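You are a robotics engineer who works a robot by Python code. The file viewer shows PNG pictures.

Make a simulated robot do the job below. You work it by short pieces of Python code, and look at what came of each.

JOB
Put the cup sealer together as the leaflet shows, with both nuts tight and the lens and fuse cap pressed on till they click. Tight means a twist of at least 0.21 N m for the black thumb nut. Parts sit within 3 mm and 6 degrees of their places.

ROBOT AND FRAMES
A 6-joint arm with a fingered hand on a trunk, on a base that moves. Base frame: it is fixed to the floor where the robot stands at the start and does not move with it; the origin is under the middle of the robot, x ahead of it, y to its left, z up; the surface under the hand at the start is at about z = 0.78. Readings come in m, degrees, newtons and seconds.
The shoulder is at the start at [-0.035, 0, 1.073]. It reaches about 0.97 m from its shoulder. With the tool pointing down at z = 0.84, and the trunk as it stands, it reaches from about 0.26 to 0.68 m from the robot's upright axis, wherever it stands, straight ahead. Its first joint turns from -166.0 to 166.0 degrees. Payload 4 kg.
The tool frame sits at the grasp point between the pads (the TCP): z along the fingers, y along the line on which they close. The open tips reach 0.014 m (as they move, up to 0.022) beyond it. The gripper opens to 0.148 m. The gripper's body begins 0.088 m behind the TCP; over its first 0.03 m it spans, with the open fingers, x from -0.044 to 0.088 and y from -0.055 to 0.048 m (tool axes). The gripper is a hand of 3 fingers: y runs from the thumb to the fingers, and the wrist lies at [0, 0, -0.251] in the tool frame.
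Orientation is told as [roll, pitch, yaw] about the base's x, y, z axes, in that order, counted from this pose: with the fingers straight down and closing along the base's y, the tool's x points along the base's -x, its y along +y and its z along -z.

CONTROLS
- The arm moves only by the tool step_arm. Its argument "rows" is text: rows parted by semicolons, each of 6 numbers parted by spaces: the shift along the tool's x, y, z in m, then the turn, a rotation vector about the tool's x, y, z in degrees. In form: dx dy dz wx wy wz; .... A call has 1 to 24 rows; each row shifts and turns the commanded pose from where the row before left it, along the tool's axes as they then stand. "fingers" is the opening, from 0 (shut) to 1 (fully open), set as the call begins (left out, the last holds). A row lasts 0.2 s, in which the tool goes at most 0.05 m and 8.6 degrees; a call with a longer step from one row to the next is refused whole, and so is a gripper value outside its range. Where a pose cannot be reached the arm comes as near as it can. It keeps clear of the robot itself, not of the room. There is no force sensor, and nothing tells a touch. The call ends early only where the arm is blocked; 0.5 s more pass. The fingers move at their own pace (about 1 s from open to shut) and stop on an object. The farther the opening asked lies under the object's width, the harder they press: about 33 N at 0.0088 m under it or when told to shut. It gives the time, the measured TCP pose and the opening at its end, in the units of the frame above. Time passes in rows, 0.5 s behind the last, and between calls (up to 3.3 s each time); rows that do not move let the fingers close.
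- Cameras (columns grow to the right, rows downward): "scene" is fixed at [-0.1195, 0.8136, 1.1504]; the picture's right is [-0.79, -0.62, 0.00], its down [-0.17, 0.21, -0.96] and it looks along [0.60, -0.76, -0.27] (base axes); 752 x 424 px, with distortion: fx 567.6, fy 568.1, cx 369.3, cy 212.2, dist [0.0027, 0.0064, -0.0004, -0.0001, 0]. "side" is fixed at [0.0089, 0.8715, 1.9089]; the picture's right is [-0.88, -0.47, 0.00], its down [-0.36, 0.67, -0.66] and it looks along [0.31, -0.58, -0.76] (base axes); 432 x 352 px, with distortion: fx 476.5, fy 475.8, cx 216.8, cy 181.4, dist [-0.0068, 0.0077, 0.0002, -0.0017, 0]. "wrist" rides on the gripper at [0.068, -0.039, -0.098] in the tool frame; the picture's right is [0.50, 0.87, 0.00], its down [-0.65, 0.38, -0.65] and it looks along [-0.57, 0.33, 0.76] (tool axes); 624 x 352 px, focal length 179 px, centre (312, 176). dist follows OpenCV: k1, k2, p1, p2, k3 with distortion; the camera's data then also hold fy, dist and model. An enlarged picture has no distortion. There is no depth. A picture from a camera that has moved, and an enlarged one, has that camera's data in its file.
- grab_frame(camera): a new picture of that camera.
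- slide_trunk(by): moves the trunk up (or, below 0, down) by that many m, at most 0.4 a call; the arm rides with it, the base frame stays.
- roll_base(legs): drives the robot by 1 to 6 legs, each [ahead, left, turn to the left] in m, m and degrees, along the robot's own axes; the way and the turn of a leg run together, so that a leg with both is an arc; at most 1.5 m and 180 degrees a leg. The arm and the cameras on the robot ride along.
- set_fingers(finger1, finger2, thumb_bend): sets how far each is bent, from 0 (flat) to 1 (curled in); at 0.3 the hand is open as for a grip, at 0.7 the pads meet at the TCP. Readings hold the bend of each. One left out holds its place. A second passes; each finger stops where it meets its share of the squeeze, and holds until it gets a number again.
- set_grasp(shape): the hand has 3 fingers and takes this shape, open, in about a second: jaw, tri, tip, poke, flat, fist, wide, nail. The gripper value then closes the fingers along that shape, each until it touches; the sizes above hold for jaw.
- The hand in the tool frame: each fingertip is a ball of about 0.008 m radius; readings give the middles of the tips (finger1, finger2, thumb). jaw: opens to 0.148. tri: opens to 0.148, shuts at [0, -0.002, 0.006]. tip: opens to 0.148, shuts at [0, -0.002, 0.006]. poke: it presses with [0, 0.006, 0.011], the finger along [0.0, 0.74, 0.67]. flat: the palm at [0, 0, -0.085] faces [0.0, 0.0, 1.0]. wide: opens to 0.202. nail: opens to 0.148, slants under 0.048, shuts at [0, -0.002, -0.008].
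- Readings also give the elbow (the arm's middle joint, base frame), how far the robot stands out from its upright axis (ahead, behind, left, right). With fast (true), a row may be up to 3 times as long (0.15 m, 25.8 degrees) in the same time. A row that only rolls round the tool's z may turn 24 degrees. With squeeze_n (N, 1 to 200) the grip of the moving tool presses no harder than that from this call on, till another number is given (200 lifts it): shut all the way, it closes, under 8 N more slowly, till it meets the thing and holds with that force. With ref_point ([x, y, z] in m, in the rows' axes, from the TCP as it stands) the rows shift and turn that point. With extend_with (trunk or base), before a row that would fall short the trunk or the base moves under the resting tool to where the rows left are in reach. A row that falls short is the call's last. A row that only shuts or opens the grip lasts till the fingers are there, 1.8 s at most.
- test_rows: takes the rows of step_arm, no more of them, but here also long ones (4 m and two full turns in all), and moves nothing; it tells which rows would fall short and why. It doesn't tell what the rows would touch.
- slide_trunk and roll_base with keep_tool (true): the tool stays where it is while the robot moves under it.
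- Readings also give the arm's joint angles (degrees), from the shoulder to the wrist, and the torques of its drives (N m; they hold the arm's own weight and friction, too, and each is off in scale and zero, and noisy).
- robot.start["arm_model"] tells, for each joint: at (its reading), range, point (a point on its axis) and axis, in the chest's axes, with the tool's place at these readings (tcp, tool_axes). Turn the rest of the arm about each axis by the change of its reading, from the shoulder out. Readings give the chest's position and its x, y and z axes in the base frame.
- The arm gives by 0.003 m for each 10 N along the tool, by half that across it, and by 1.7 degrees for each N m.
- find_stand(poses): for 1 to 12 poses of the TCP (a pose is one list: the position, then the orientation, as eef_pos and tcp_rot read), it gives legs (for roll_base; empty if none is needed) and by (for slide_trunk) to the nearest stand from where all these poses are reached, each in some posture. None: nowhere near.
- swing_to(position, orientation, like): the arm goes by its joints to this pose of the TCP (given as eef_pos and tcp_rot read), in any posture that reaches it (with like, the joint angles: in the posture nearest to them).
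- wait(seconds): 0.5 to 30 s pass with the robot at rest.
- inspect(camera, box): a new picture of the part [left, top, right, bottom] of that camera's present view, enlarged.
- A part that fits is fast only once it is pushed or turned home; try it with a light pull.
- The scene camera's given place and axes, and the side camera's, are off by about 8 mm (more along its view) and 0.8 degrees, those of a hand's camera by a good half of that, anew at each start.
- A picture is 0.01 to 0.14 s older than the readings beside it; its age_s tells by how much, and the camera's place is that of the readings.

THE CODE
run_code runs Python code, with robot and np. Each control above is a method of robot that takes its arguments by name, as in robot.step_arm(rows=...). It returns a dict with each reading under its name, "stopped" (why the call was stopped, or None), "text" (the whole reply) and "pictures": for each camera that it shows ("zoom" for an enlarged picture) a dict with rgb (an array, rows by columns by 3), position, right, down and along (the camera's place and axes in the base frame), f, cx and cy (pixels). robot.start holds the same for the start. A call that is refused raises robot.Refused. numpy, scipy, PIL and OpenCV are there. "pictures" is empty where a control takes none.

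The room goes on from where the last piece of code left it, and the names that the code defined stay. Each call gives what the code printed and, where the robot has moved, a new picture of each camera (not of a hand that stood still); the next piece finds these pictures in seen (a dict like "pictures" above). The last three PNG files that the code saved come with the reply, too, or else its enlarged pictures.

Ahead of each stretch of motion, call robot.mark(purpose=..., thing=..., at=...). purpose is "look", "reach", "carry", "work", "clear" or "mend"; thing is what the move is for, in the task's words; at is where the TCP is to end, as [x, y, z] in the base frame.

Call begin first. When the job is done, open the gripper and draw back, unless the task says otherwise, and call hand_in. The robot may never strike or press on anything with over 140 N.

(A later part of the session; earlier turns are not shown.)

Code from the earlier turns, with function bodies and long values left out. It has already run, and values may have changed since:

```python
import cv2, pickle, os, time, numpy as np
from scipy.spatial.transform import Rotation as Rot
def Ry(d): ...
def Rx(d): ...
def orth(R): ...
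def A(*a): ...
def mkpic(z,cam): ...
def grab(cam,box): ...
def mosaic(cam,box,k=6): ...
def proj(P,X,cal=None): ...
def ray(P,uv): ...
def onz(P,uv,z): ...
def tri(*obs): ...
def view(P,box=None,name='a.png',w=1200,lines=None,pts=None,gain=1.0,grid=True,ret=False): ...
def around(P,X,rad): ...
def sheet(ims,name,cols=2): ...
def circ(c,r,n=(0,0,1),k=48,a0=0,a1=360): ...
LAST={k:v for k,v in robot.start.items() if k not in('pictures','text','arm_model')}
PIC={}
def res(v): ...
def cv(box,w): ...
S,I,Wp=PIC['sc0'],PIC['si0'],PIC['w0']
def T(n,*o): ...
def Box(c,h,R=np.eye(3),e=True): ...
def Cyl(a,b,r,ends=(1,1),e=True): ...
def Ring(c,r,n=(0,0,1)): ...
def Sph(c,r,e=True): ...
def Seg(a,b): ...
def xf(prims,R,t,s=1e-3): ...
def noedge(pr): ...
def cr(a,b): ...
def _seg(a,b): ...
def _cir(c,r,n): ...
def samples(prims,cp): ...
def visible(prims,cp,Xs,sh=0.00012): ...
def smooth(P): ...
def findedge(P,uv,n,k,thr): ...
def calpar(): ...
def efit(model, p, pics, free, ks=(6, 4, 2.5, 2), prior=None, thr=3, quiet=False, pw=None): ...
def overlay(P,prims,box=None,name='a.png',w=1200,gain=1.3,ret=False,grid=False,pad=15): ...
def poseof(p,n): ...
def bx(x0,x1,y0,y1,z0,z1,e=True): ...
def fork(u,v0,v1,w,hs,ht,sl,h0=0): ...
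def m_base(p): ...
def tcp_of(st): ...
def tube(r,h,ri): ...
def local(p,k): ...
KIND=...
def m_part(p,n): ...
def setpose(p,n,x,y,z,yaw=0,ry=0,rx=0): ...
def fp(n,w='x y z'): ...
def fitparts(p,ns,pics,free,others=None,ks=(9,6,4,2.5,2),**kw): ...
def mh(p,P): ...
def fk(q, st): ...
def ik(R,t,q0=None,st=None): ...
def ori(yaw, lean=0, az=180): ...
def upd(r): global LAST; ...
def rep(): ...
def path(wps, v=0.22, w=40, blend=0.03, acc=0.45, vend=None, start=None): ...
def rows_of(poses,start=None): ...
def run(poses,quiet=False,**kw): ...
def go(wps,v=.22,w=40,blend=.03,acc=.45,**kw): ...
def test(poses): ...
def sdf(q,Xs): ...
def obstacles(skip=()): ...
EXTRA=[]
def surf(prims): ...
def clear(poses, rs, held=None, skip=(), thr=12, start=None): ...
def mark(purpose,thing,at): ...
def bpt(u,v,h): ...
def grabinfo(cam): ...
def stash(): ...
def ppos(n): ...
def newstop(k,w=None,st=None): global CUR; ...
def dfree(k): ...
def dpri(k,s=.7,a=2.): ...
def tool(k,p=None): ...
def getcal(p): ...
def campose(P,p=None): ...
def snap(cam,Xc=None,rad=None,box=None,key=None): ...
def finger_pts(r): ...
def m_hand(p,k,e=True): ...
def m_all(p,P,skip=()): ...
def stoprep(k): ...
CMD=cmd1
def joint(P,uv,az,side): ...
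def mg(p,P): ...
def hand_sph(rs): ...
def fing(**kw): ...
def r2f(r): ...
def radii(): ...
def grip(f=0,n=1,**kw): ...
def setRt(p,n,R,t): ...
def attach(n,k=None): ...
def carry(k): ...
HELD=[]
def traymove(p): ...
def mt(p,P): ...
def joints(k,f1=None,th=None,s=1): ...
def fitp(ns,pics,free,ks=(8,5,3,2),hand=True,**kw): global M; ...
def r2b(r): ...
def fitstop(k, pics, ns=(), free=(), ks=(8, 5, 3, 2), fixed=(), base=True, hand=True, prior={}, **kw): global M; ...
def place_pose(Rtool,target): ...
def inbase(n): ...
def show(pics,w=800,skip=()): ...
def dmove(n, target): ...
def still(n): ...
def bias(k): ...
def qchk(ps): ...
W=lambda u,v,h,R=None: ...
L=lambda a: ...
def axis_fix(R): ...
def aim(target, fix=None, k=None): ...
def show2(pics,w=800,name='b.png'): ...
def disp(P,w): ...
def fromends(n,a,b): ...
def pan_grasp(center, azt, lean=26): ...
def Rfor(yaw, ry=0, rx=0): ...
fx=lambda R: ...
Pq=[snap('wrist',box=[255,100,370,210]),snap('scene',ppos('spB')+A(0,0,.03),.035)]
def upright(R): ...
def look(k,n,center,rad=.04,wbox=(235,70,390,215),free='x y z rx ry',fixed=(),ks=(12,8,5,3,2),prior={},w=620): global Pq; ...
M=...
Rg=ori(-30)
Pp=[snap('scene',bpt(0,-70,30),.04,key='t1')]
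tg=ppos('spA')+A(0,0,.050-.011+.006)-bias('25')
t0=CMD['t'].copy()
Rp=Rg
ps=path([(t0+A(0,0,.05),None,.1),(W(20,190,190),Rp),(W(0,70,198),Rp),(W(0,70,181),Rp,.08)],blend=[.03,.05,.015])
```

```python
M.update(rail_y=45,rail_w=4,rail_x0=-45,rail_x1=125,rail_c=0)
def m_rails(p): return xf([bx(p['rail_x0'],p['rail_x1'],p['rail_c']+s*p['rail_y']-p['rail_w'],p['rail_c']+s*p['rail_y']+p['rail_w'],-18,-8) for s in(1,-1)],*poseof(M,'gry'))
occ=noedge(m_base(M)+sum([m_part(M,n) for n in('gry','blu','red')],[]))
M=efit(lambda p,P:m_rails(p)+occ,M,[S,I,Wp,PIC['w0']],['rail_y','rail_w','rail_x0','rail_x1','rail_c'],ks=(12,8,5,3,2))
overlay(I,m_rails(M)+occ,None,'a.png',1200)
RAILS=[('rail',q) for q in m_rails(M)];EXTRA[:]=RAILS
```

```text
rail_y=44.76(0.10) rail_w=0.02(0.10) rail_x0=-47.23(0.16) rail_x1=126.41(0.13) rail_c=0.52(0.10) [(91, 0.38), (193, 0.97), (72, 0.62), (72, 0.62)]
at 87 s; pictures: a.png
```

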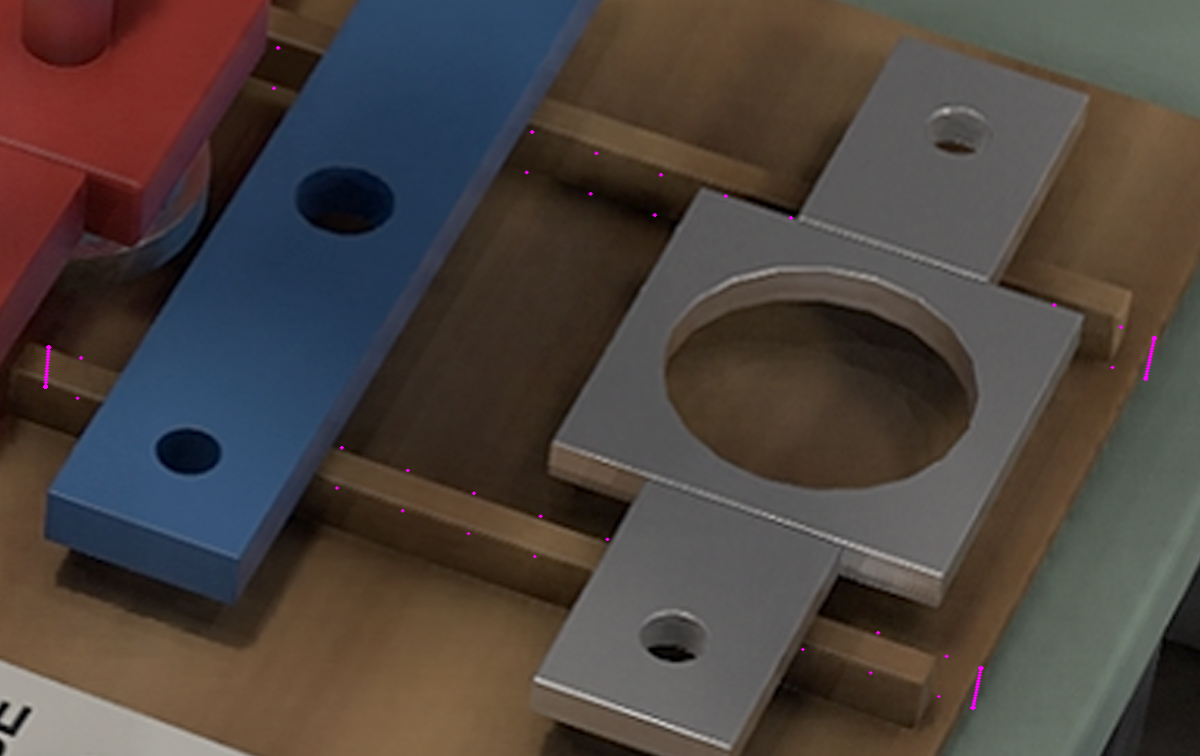

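```python
M.update(rail_y=48,rail_w=3.2,rail_x0=-40,rail_x1=132,rail_c=0)
M=efit(lambda p,P:m_rails(p)+occ,M,[S,I,Wp],['rail_y','rail_w','rail_x0','rail_x1','rail_c'],ks=(4,3,2))
overlay(I,m_rails(M)+occ,None,'a.png',1000)
RAILS=[('rail',q) for q in m_rails(M)];EXTRA[:]=RAILS
Rq,tq=poseof(M,'gry');Rg=ori(-90+M['gry_yaw']);tg=tq+A(0,0,-.004)-Rg@A(0,.0115,.006)
for rs in((82,82,82),(75,75,32),(70,70,30)): clear([(tg,Rg)],rs,start=(tg,Rg),thr=8)
print(ik(Rg,tg))
```

```text
rail_y=49.26(0.21) rail_w=4.42(0.19) rail_x0=-40.02(0.13) rail_x1=132.27(0.29) rail_c=0.50(0.17) [(138, 0.81), (163, 0.66), (32, 0.52)]
rows 1 near: ['gry/pad30 1.8 @0.5', 'table/pad30 4.7 @1.0']
rows 1 near: ['gry/pad150 -1.3 @1.0', 'table/pad270 3.1 @0.5', 'rail/pad30 3.2 @0.5']
rows 1 near: ['gry/pad150 -3.5 @1.0', 'rail/pad30 -0.8 @1.0', 'table/pad270 3.1 @1.0']
(array([ 35.4596,  11.3692,  -0.    , 121.9715,  11.3231,  37.4895, -45.6611]), np.float64(2.3254094400805323e-05))
at 87 s; pictures: a.png
```

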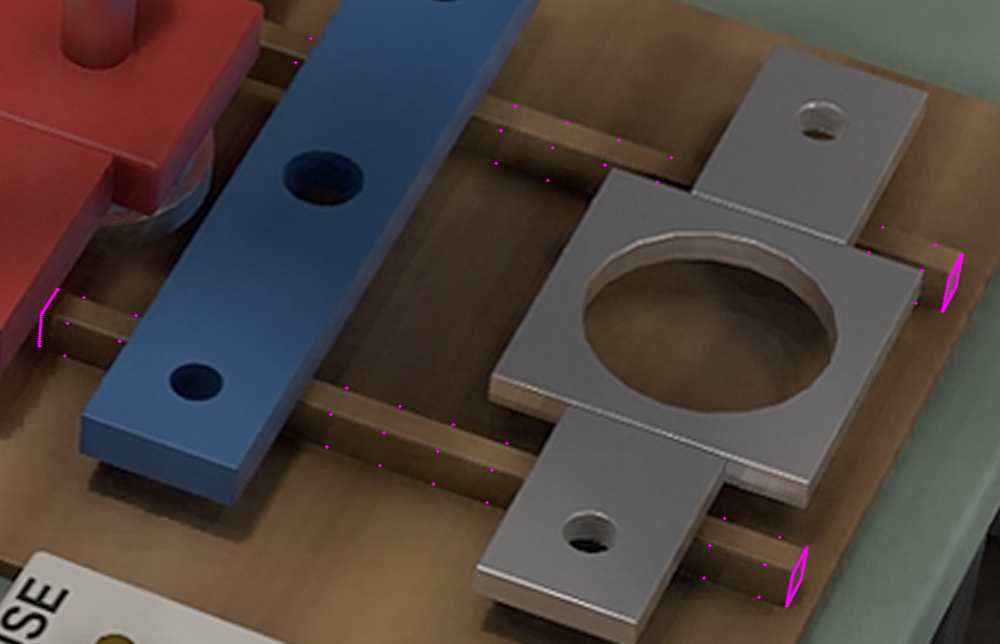

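```python
setpose(M,'spA',*bpt(0,70,0)*1e3);HELD[:]=[]
tg=tq+A(0,0,-.0033)-Rg@A(0,.007,.006)
ps=still(2)+path([(bpt(0,70,215),ori(-30)),(bpt(-10,-110,215),ori(-55)),(tg+A(0,.03,.11),Rg),(tg+A(0,0,.035),Rg,.12)],blend=[.018,.05,.04])
clear(ps[:7],28,thr=14);clear(ps[7:],76,thr=25,start=ps[6]);qchk(ps)
mark('clear','second black spacer',bpt(0,70,215));run(ps[:8],fingers=r2f(28),quiet=True)
mark('reach','grey plate',tg);run(ps[8:],fingers=r2f(77),squeeze_n=20)
look('28','gry',ppos('gry')+A(0,0,.01),.09,wbox=(170,10,460,235),free='x y z yaw',fixed=['blu','red'],w=800)
```

```text
rows 7 near: ['base1/palmface 10.2 @0.5', 'base80/knuckle150 13.9 @4.0']
rows 12 near: ['base79/pad150 -1.0 @0.5', 'base41/pad30 13.0 @4.5', 'base80/pad150 14.1 @0.5', 'base39/pad150 14.8 @0.5', 'base82/pad150 20.6 @0.5', 'base40/pad30 22.0 @4.5', 'base81/pad150 24.5 @0.5', 'gry/pad30 24.8 @12.0']
q min [-22.  -6.  -0.  98.  -5.  43. -44.   0.] max [ 36.   8.  -0. 120.  10.  72. -36.   0.] max step [7. 3. 0. 4. 1. 6. 1. 0.]
t=91.8 tcp [ 308.2 -224.8  841.4] err [-1.42 -0.37 -0.69] [ 0.   -0.1  -0.06] gap 0.1383 bend [0.33, 0.33, 0.32] stopped None
  tips [[66.0, 37.7, 5.9], [-67.1, 38.5, 5.7], [0.0, -76.7, 5.7]] q [35.8, 7.7, 0.0, 119.9, 10.2, 43.2, -44.4] tau [2.52, -14.89, 0.36, -3.99, 0.02, -0.07, 0.02] trunk [-0.125, 0.192]
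d0@28=0.44(0.10) d1@28=-0.36(0.16) d2@28=0.98(0.13) d3@28=-0.09(1.17) d4@28=1.25(1.17) d5@28=-0.69(0.88) gry_x=316.75(0.08) gry_y=-224.71(0.14) gry_z=804.11(0.09) gry_yaw=1.70(0.05) [(664, 0.61), (507, 0.45), (437, 0.25)]
28 true-cmd [-1.49 -1.19 -0.4 ] [ 0.04  0.02 -0.08] | -eef [-0.07 -0.82  0.28] [ 0.04  0.12 -0.02] | -cam [0.95 0.11 1.68] [-0.05  0.03 -0.06]
gry in base [ -73.22 -301.02    5.37] yaw,ry,rx [1.49 0.   0.  ]
at 92 s; pictures: scene, wrist, side
```

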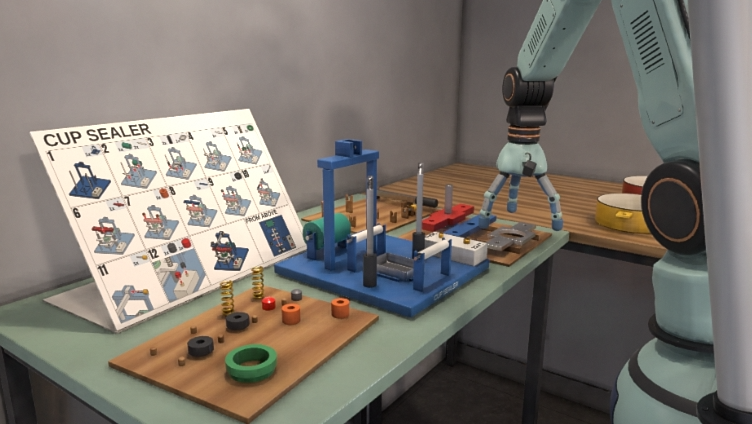

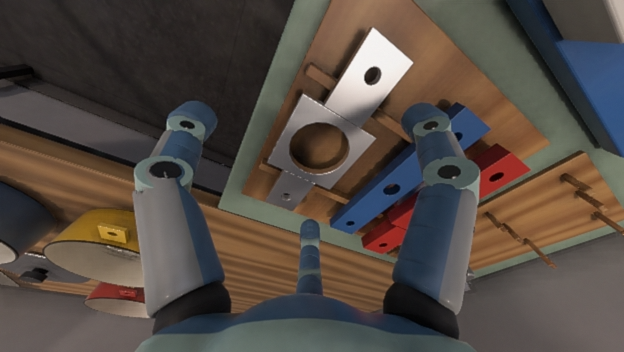

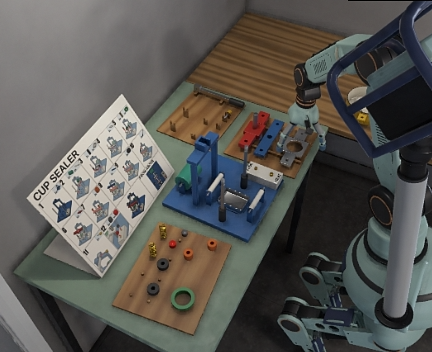

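```python
def basechk(apply=False,pics=None):
    global M
    Pp=pics or [snap('scene',bpt(20,0,100),.125,key='t1'),snap('side',bpt(20,0,100),.125,key='t2')]
    occ=noedge(sum([m_part(M,n) for n in KIND],[])+m_hand(M,CUR))
    q=efit(lambda p,P:m_base(p)+occ,M,Pp,fp('base','x y z yaw'),ks=(6,3,2));print('shift',[round(q[k]-M[k],2) for k in fp('base','x y z yaw')])
    if apply: M=q
    return Pp
Pp=basechk();show2(Pp,900,'c.png');show(Pq)
```

```text
base_x=388.91(0.06) base_y=76.58(0.08) base_z=798.78(0.05) base_yaw=0.20(0.02) [(1688, 0.45), (1817, 0.37)]
shift [np.float64(0.02), np.float64(0.01), np.float64(0.04), np.float64(-0.01)]
at 92 s; pictures: c.png, a.png, b.png
```

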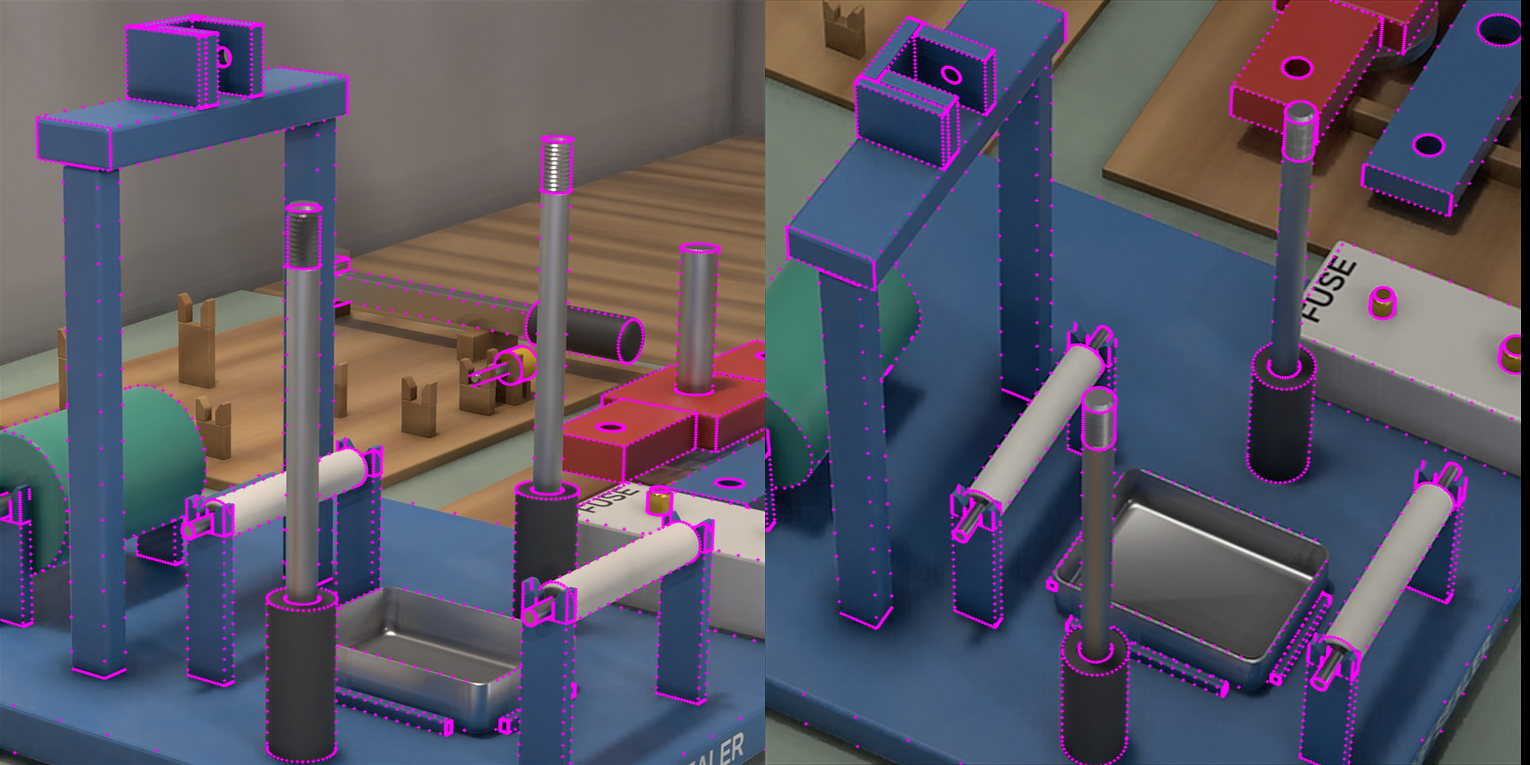

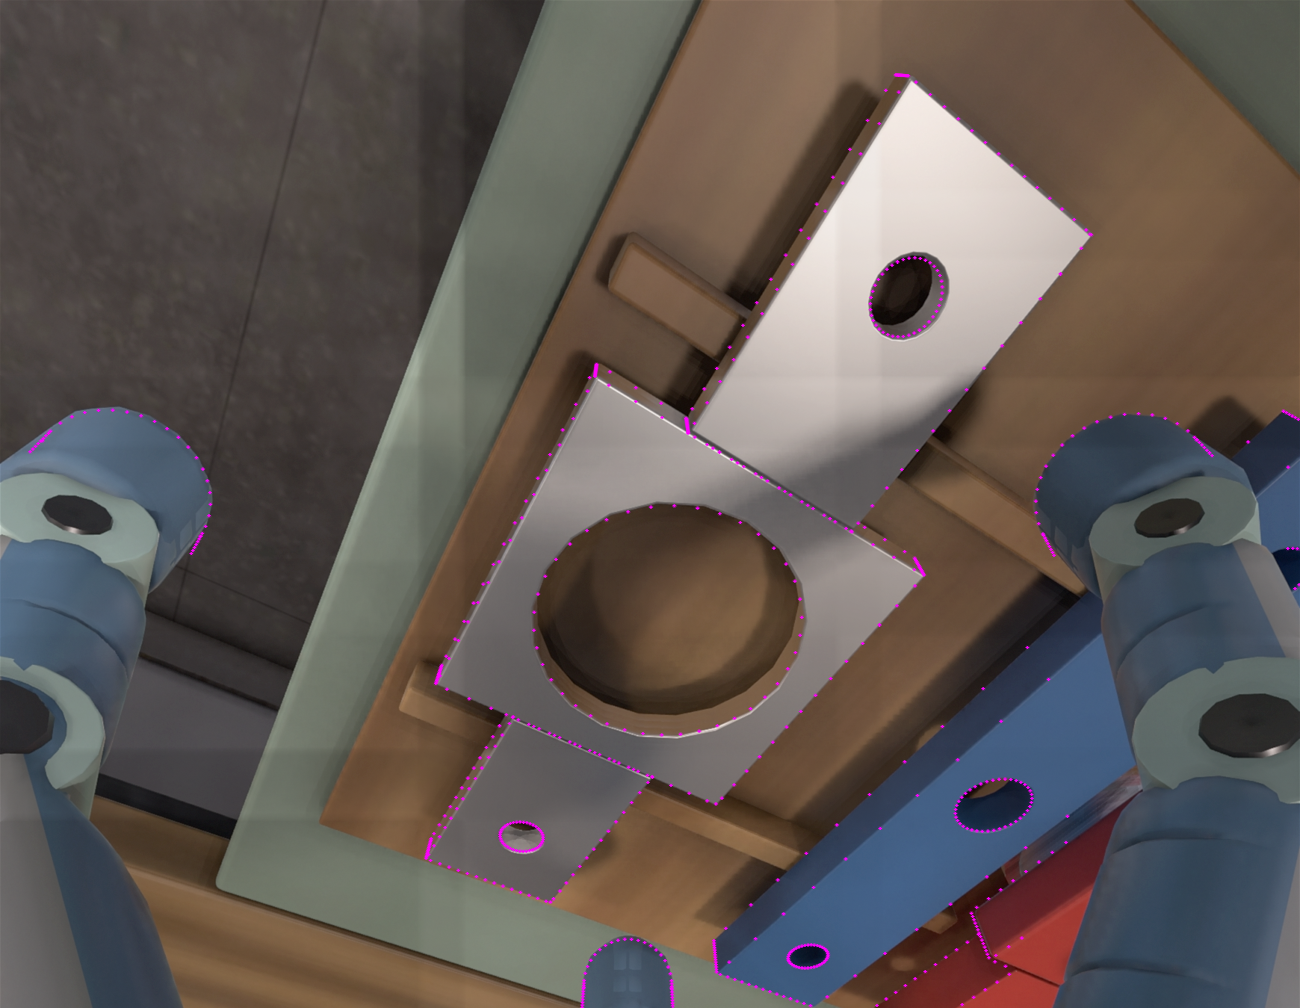

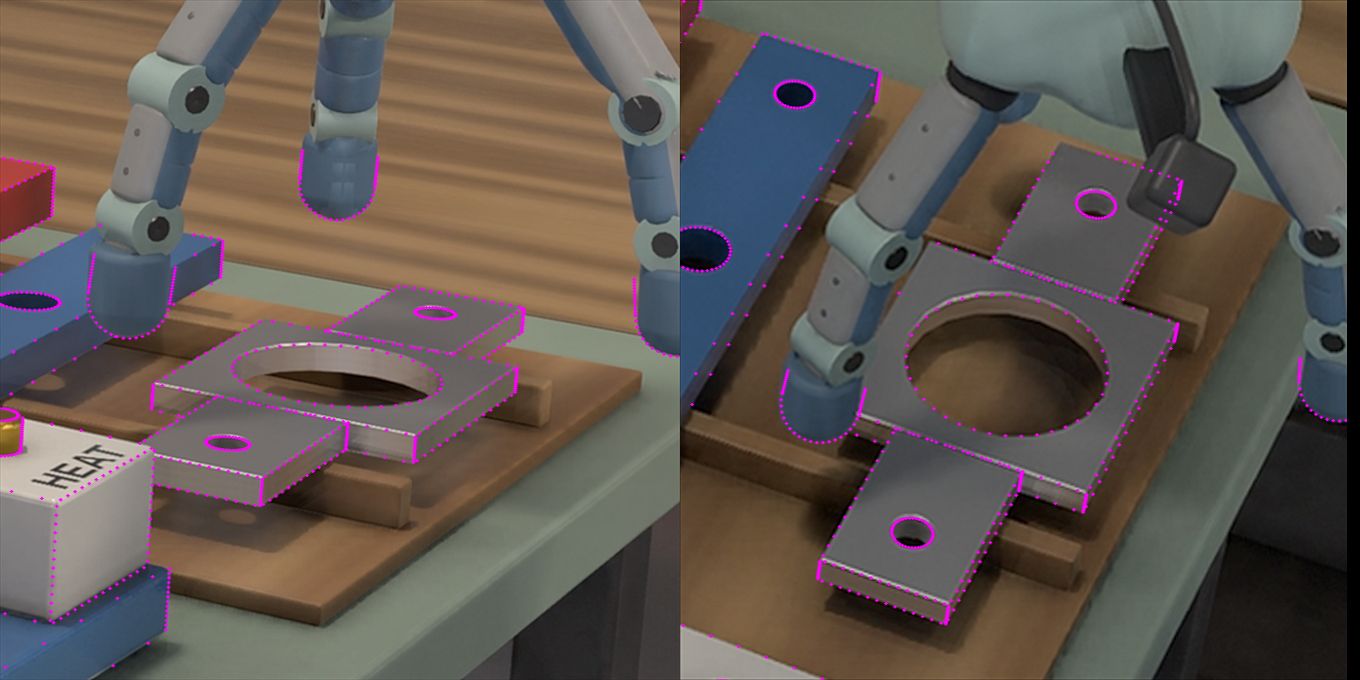

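```python
fitp(['gry'],Pq,fp('gry','x y z yaw ri t a b w l R'),ks=(4,3,2))
Rq,tq=poseof(M,'gry');tg=tq+A(0,0,-.0033)-Rg@A(0,.008,.006)-bias('28')
run(path([(tg,Rg,.06)]),quiet=True)
fing(thumb_bend=r2b(20));print(radii())
M['gry_x']+=5
look('29','gry',ppos('gry')+A(0,0,.01),.09,wbox=(170,10,460,235),free='x y z yaw rx ry',fixed=['blu','red'],ks=(16,10,6,3,2))
attach('gry','29');print(HELD);R,t=tool('29');Rq,tq=poseof(M,'gry');print((t+np.array(LAST['fingertips'])@R.T-tq)@Rq*1e3)
```

```text
gry_x=316.75(0.06) gry_y=-224.74(0.09) gry_z=804.12(0.09) gry_yaw=1.70(0.04) gry_ri=5.54(0.09) gry_t=7.37(0.16) gry_a=35.93(0.07) gry_b=35.97(0.09) gry_w=17.94(0.07) gry_l=89.89(0.11) gry_R=27.19(0.12) [(406, 0.54), (408, 0.46), (375, 0.24)]
t=94.4 tcp [ 310.9 -222.5  806.3] err [ 0.66  1.3  -0.92] [ 0.   -0.1  -0.06] gap 0.0793 bend [0.32, 0.32, 0.63] stopped None
  tips [[66.3, 40.5, 5.8], [-67.4, 40.8, 6.3], [-0.6, -27.4, 9.5]] q [34.8, 11.5, 0.0, 121.4, 11.1, 37.7, -44.8] tau [3.09, -15.09, 0.13, -4.26, 0.12, -0.06, -0.02] trunk [-0.125, 0.192]
[77.7, 78.8, 27.4]
d0@29=-1.21(0.13) d1@29=-0.37(0.20) d2@29=0.64(0.15) d3@29=-0.36(1.49) d4@29=-0.05(1.51) d5@29=-0.29(1.25) gry_x=324.41(0.12) gry_y=-224.49(0.19) gry_z=804.26(0.11) gry_yaw=1.72(0.08) gry_rx=-0.07(0.07) gry_ry=0.21(0.18) [(441, 0.76), (390, 0.51), (331, 0.35)]
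29 true-cmd [-0.57  0.01 -0.51] [-0.   -0.11 -0.01] | -eef [-1.23 -1.28  0.41] [-0.   -0.01  0.05] | -cam [-1.19  0.55  0.87] [-0.04  0.   -0.09]
gry in base [ -65.56 -300.82    5.52] yaw,ry,rx [ 1.51  0.21 -0.07]
['gry', array([[-0.0007,  1.    ,  0.0011],
       [ 1.    ,  0.0007,  0.0055],
       [ 0.0055,  0.0011, -1.    ]]), array([-0.0012,  0.0147,  0.0025])]
[[ 25.7688  67.4774  -3.1059]
 [ 26.1617 -66.2217  -3.7504]
 [-42.0646   0.5361  -7.2548]]
at 94 s; pictures: scene, wrist, side, a.png
```

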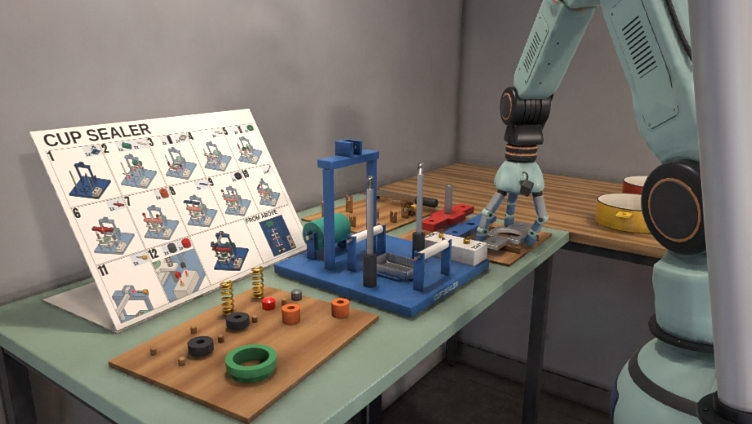

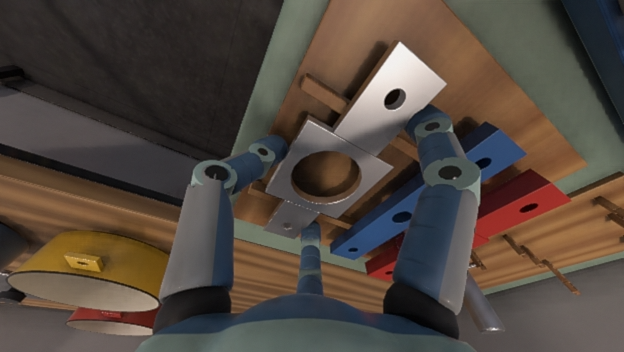

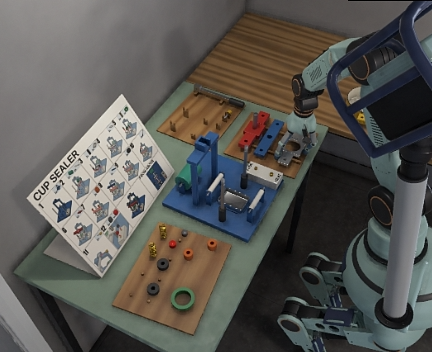

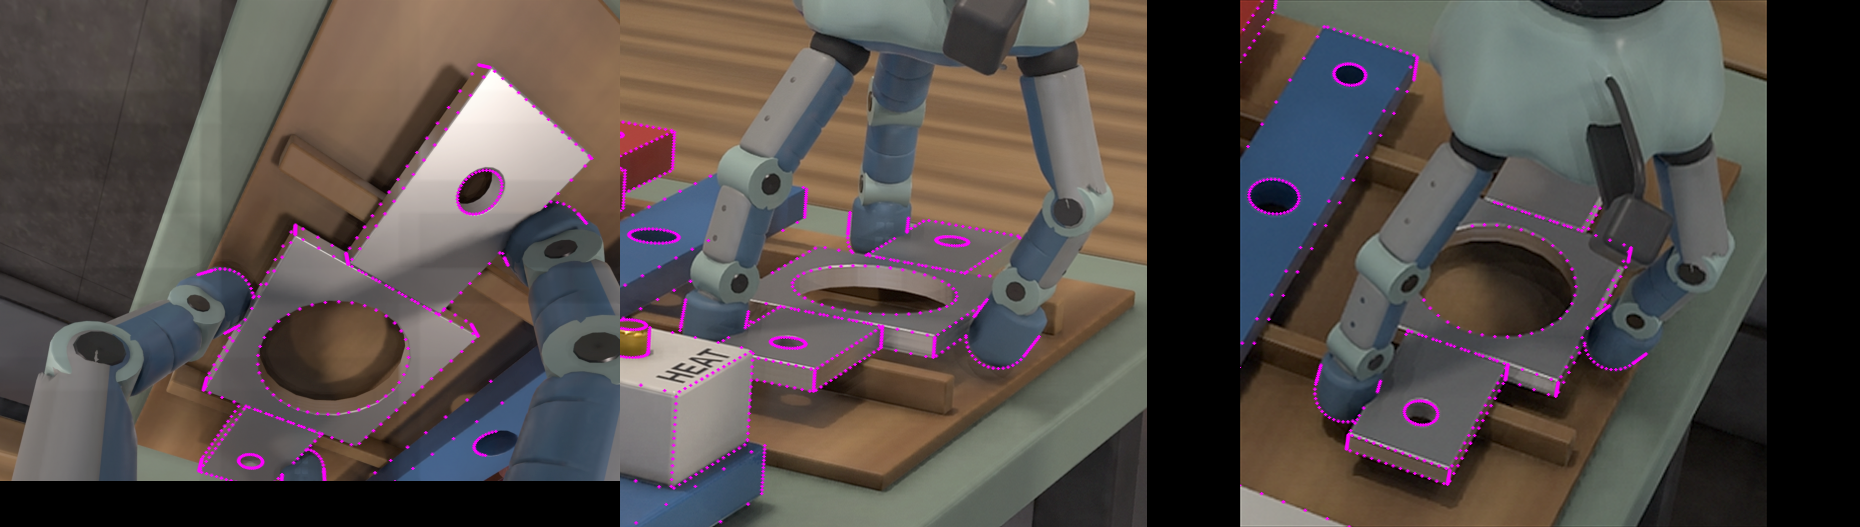

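```python
Rp=Rfor(0);t0=CMD['t'].copy();BIAS=A(-.0008,0,-.0004)
ps=path([(t0+A(0,0,.04),None,.08),(W(-45,-215,205),Rp,.2),(W(0,0,212),Rp,.2),(W(0,0,189),Rp,.07)],blend=[.03,.05,.015])
clear(ps,(78,78,27),HELD,thr=16);qchk(ps)
```

```text
rows 16 near: ['rail/HELD 6.6 @0.5', 'rail/pad150 8.9 @0.5', 'table/pad270 9.6 @0.5']
q min [-13. -10.  -0. 104.  -3.  40. -45.   0.] max [ 35.  10.   0. 121.  11.  70.  13.   0.] max step [7. 4. 0. 3. 2. 5. 7. 0.]
at 94 s; pictures: none, as the robot has not moved
```

```python
mark('carry','grey plate',W(0,0,58));run(ps)
look('30','gry',bpt(0,0,185),.1,wbox=(170,10,460,235),free='x y z yaw rx ry',ks=(16,10,6,3,2))
def holes(n,z=0):
    Rb,tb=poseof(M,'base');R,t=poseof(M,n)
    for s in(1,-1): print('hole',(Rb.T@(t+R@A(0,s*70,z)*1e-3-tb)*1e3-[0,s*70,0]).round(2))
holes('gry',-8);show(Pq,900)
```

```text
t=98.0 tcp [374.   80.1 991. ] err [-0.97  2.44  0.46] [-0.16 -0.08 -0.04] gap 0.0745 bend [0.33, 0.33, 0.63] stopped None
  tips [[67.0, 38.7, 6.1], [-67.2, 39.4, 5.8], [-0.2, -21.2, 6.1]] q [-13.2, -4.6, 0.0, 106.1, -3.0, 66.6, 13.8] tau [1.11, -12.0, 0.47, -6.03, 0.18, -0.07, 0.01] trunk [-0.125, 0.192]
d0@30=-0.47(0.12) d1@30=-0.40(0.14) d2@30=0.13(0.16) d3@30=0.60(0.87) d4@30=-1.87(0.80) d5@30=0.82(0.73) gry_x=388.03(0.19) gry_y=76.68(0.31) gry_z=986.71(0.30) gry_yaw=-1.99(0.14) gry_rx=0.36(0.25) gry_ry=0.84(0.54) [(916, 0.79), (116, 0.74), (116, 0.55)]
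30 true-cmd [-1.74  1.94  0.38] [-0.07 -0.19  0.05] | -eef [-0.77 -0.5  -0.09] [ 0.09 -0.1   0.09] | -cam [-0.17 -0.31  0.35] [-0.02 -0.11  0.  ]
in hand [-3.0028 14.745   4.3331]
gry in base [ -0.86   0.11 187.97] yaw,ry,rx [-2.19  0.84  0.36]
hole [  1.71   0.11 180.41]
hole [ -3.66   0.22 179.53]
at 98 s; pictures: scene, wrist, side, a.png, b.png
```

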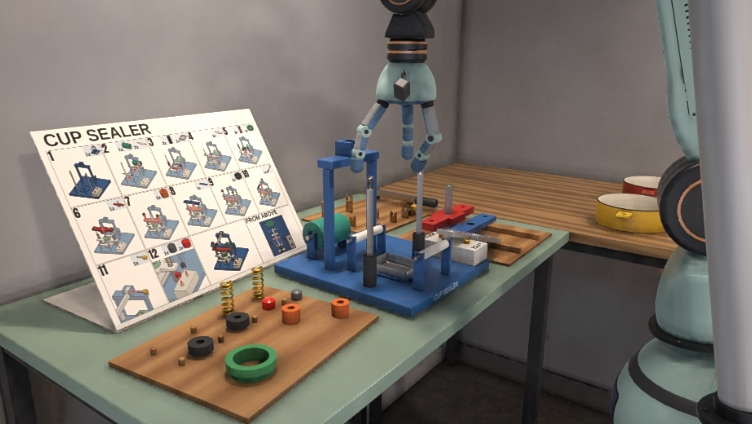

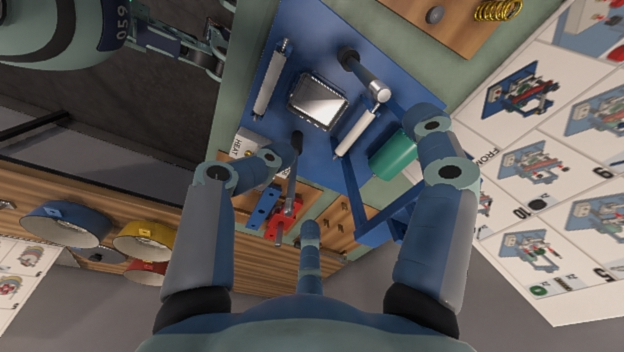

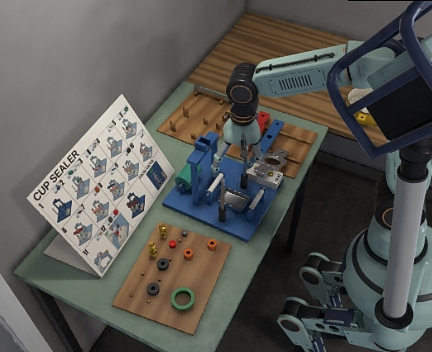

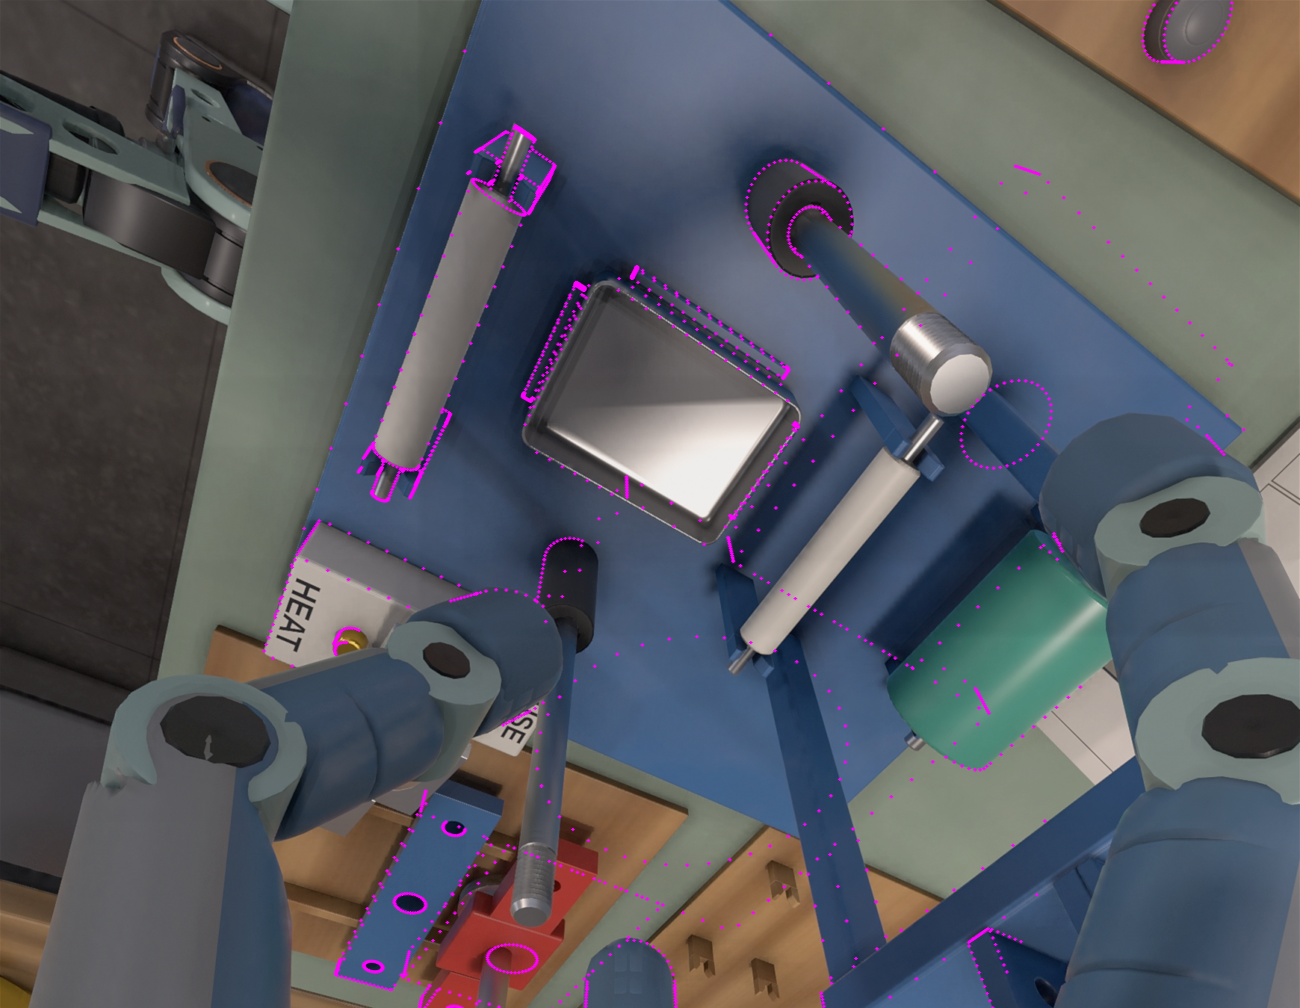

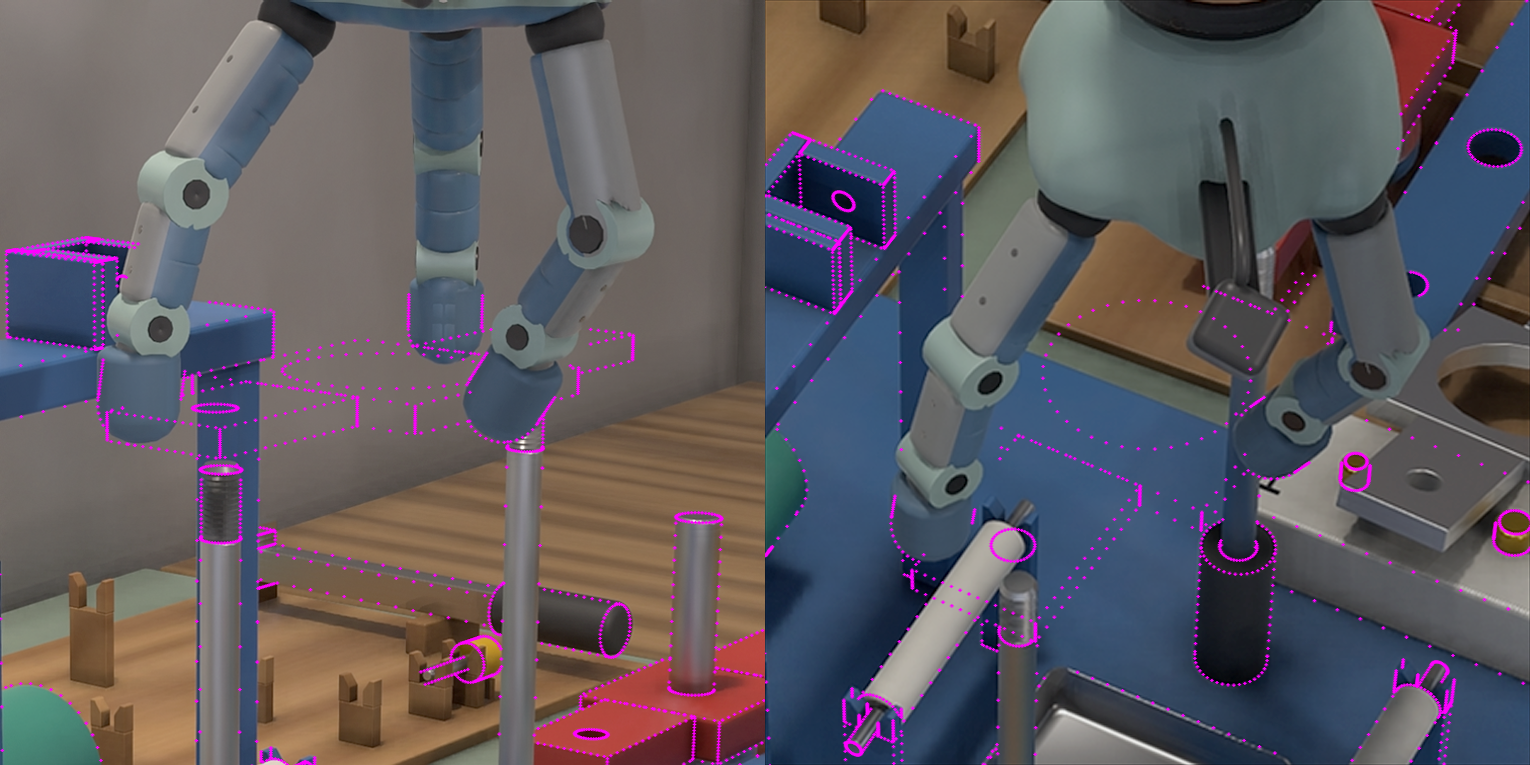

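```python
HELD[:]=[]
c=bpt(-35,-200,25)
Pg=[snap('scene',c+A(0.02,-.02,0),.15,key='t1'),snap('side',c+A(0.02,-.02,0),.16,key='t2')]
view(Pg[0],None,'a.png',1400,gain=1.2);view(Pg[1],None,'b.png',1400,gain=1.3)
```

```text
at 98 s; pictures: a.png, b.png
```

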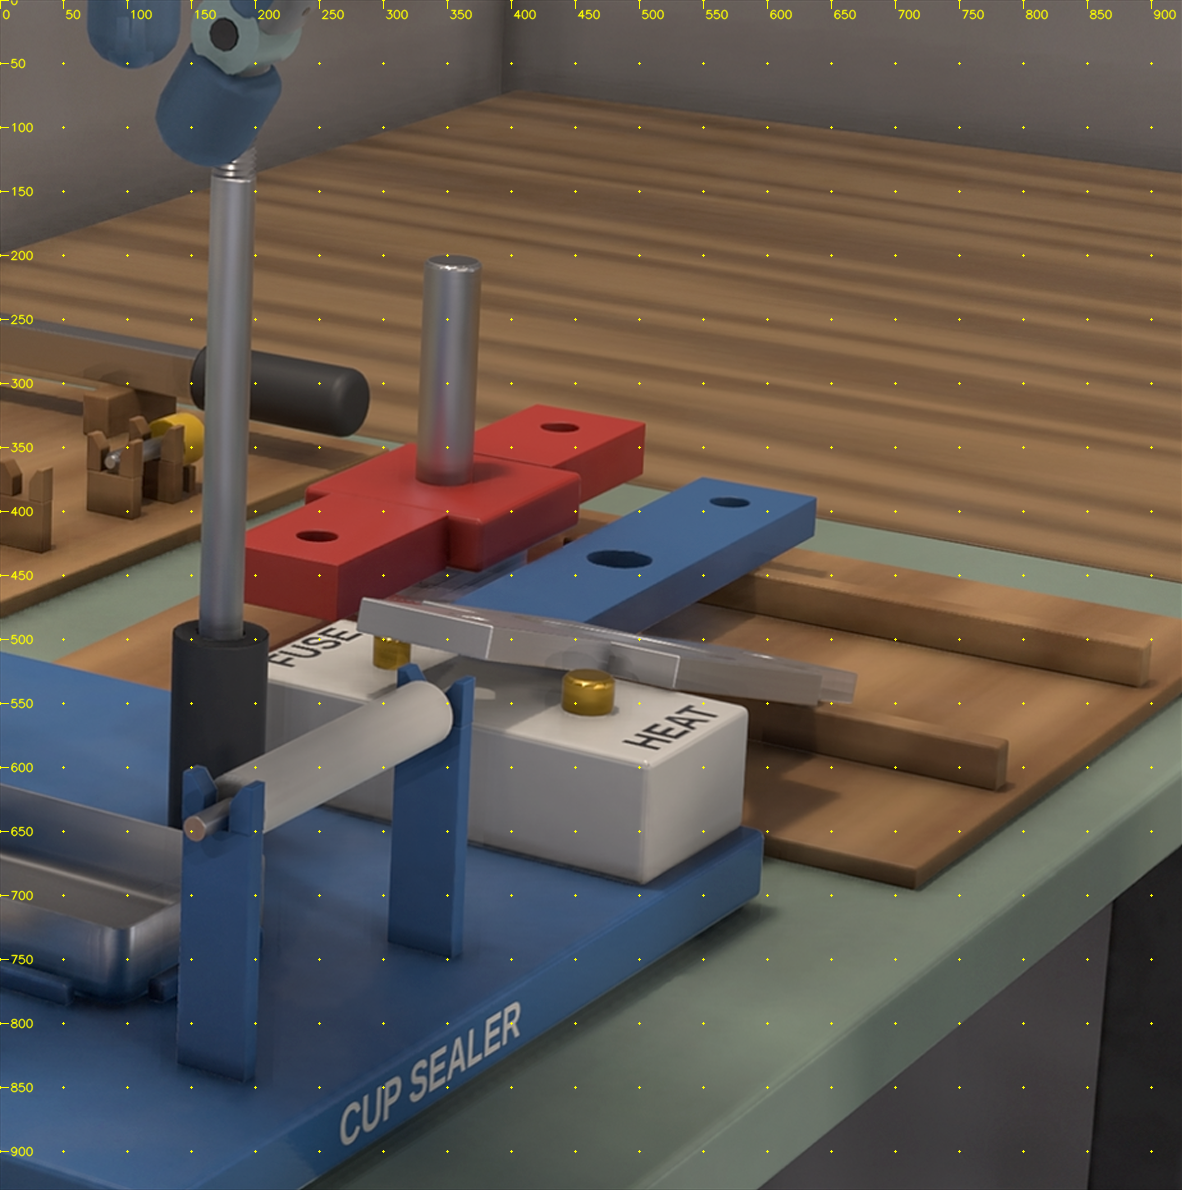

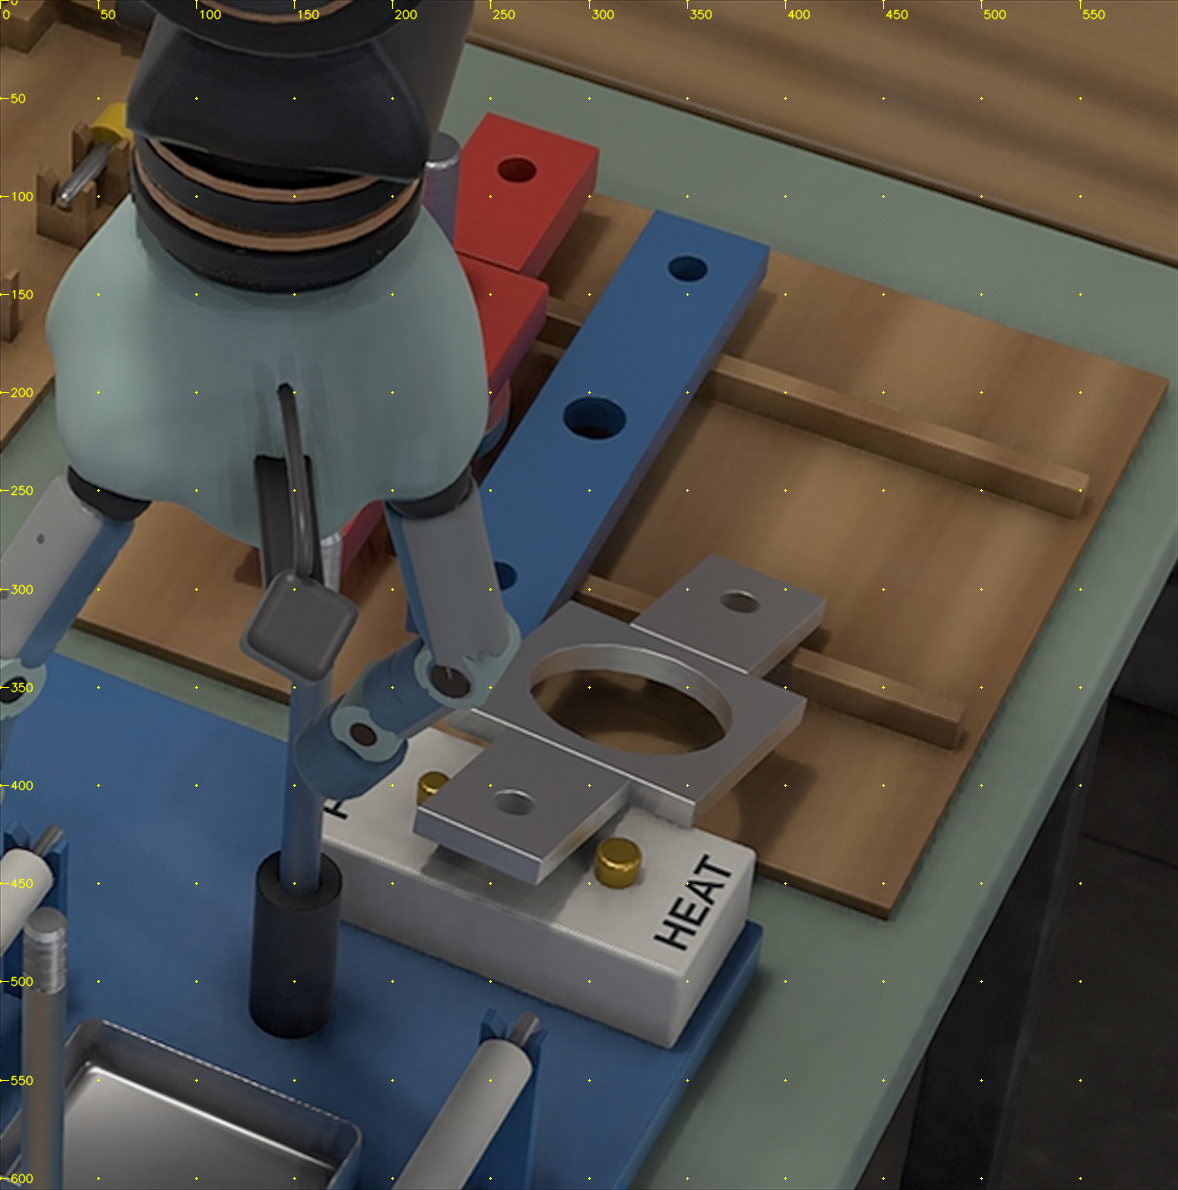

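```python
ca,cb=disp(Pg[0],1400),disp(Pg[1],1400)
Q=[T('a',(Pg[0],ca(363,598)),(Pg[1],cb(416,808))),T('b',(Pg[0],ca(492,626)),(Pg[1],cb(540,861))),T('c',(Pg[0],ca(678,657)),(Pg[1],cb(695,803))),T('d',(Pg[0],ca(857,672)),(Pg[1],cb(825,600)))]
Lc=np.array([[18,90,0],[-18,90,0],[-36,36,0],[-18,-90,0]])*1e-3;Q=np.array(Q)
Rq=Rot.align_vectors(Q-Q.mean(0),Lc-Lc.mean(0))[0].as_matrix();setRt(M,'gry',Rq,Q.mean(0)-Rq@Lc.mean(0))
fitp(['gry'],Pg,fp('gry','x y z yaw rx ry'),ks=(6,4,3,2));inbase('gry')
fitp(['blu','red'],Pg,fp('blu','x y yaw')+fp('red','x y yaw'),ks=(4,3,2))
show2(Pg,1000);basechk()
Rq,tq=poseof(M,'gry')
for p in([36,36,-8],[-36,36,-8],[36,-36,-8],[-36,-36,-8],[18,-90,-8],[-18,-90,-8],[18,90,-8]): print(p,(tq+Rq@A(*p)*1e-3)*1e3)
```

```text
a [ 0.3722 -0.0268  0.8517] [np.float64(0.34), np.float64(0.34)]
b [ 0.3368 -0.0245  0.8525] [np.float64(0.13), np.float64(0.13)]
c [ 0.3151 -0.0751  0.8366] [np.float64(0.19), np.float64(0.19)]
d [ 0.3239 -0.1945  0.8001] [np.float64(0.28), np.float64(0.28)]
gry_x=348.05(0.11) gry_y=-111.10(0.21) gry_z=825.48(0.12) gry_yaw=-3.88(0.09) gry_rx=17.09(0.05) gry_ry=0.92(0.16) [(361, 0.55), (419, 0.42)]
gry in base [ -41.52 -187.52   26.75] yaw,ry,rx [-4.08  0.92 17.09]
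blu_x=406.96(0.13) blu_y=-221.93(0.20) blu_yaw=1.67(0.12) red_x=463.69(0.11) red_y=-224.63(0.19) red_yaw=1.51(0.09) [(532, 0.3), (306, 0.22)]
base_x=388.93(0.06) base_y=76.55(0.09) base_z=798.74(0.05) base_yaw=0.20(0.02) [(1464, 0.45), (1704, 0.43)]
shift [np.float64(0.04), np.float64(-0.02), np.float64(0.0), np.float64(-0.01)]
[36, 36, -8] [386.4933 -76.8581 827.8405]
[-36, 36, -8] [314.6675 -71.9875 828.9933]
[36, -36, -8] [ 381.4992 -145.498   806.6833]
[-36, -36, -8] [ 309.6733 -140.6274  807.8361]
[18, -90, -8] [ 359.7971 -195.7602  791.1036]
[-18, -90, -8] [ 323.8842 -193.3249  791.68  ]
[18, 90, -8] [372.2825 -24.1606 843.9967]
at 98 s; pictures: b.png
```

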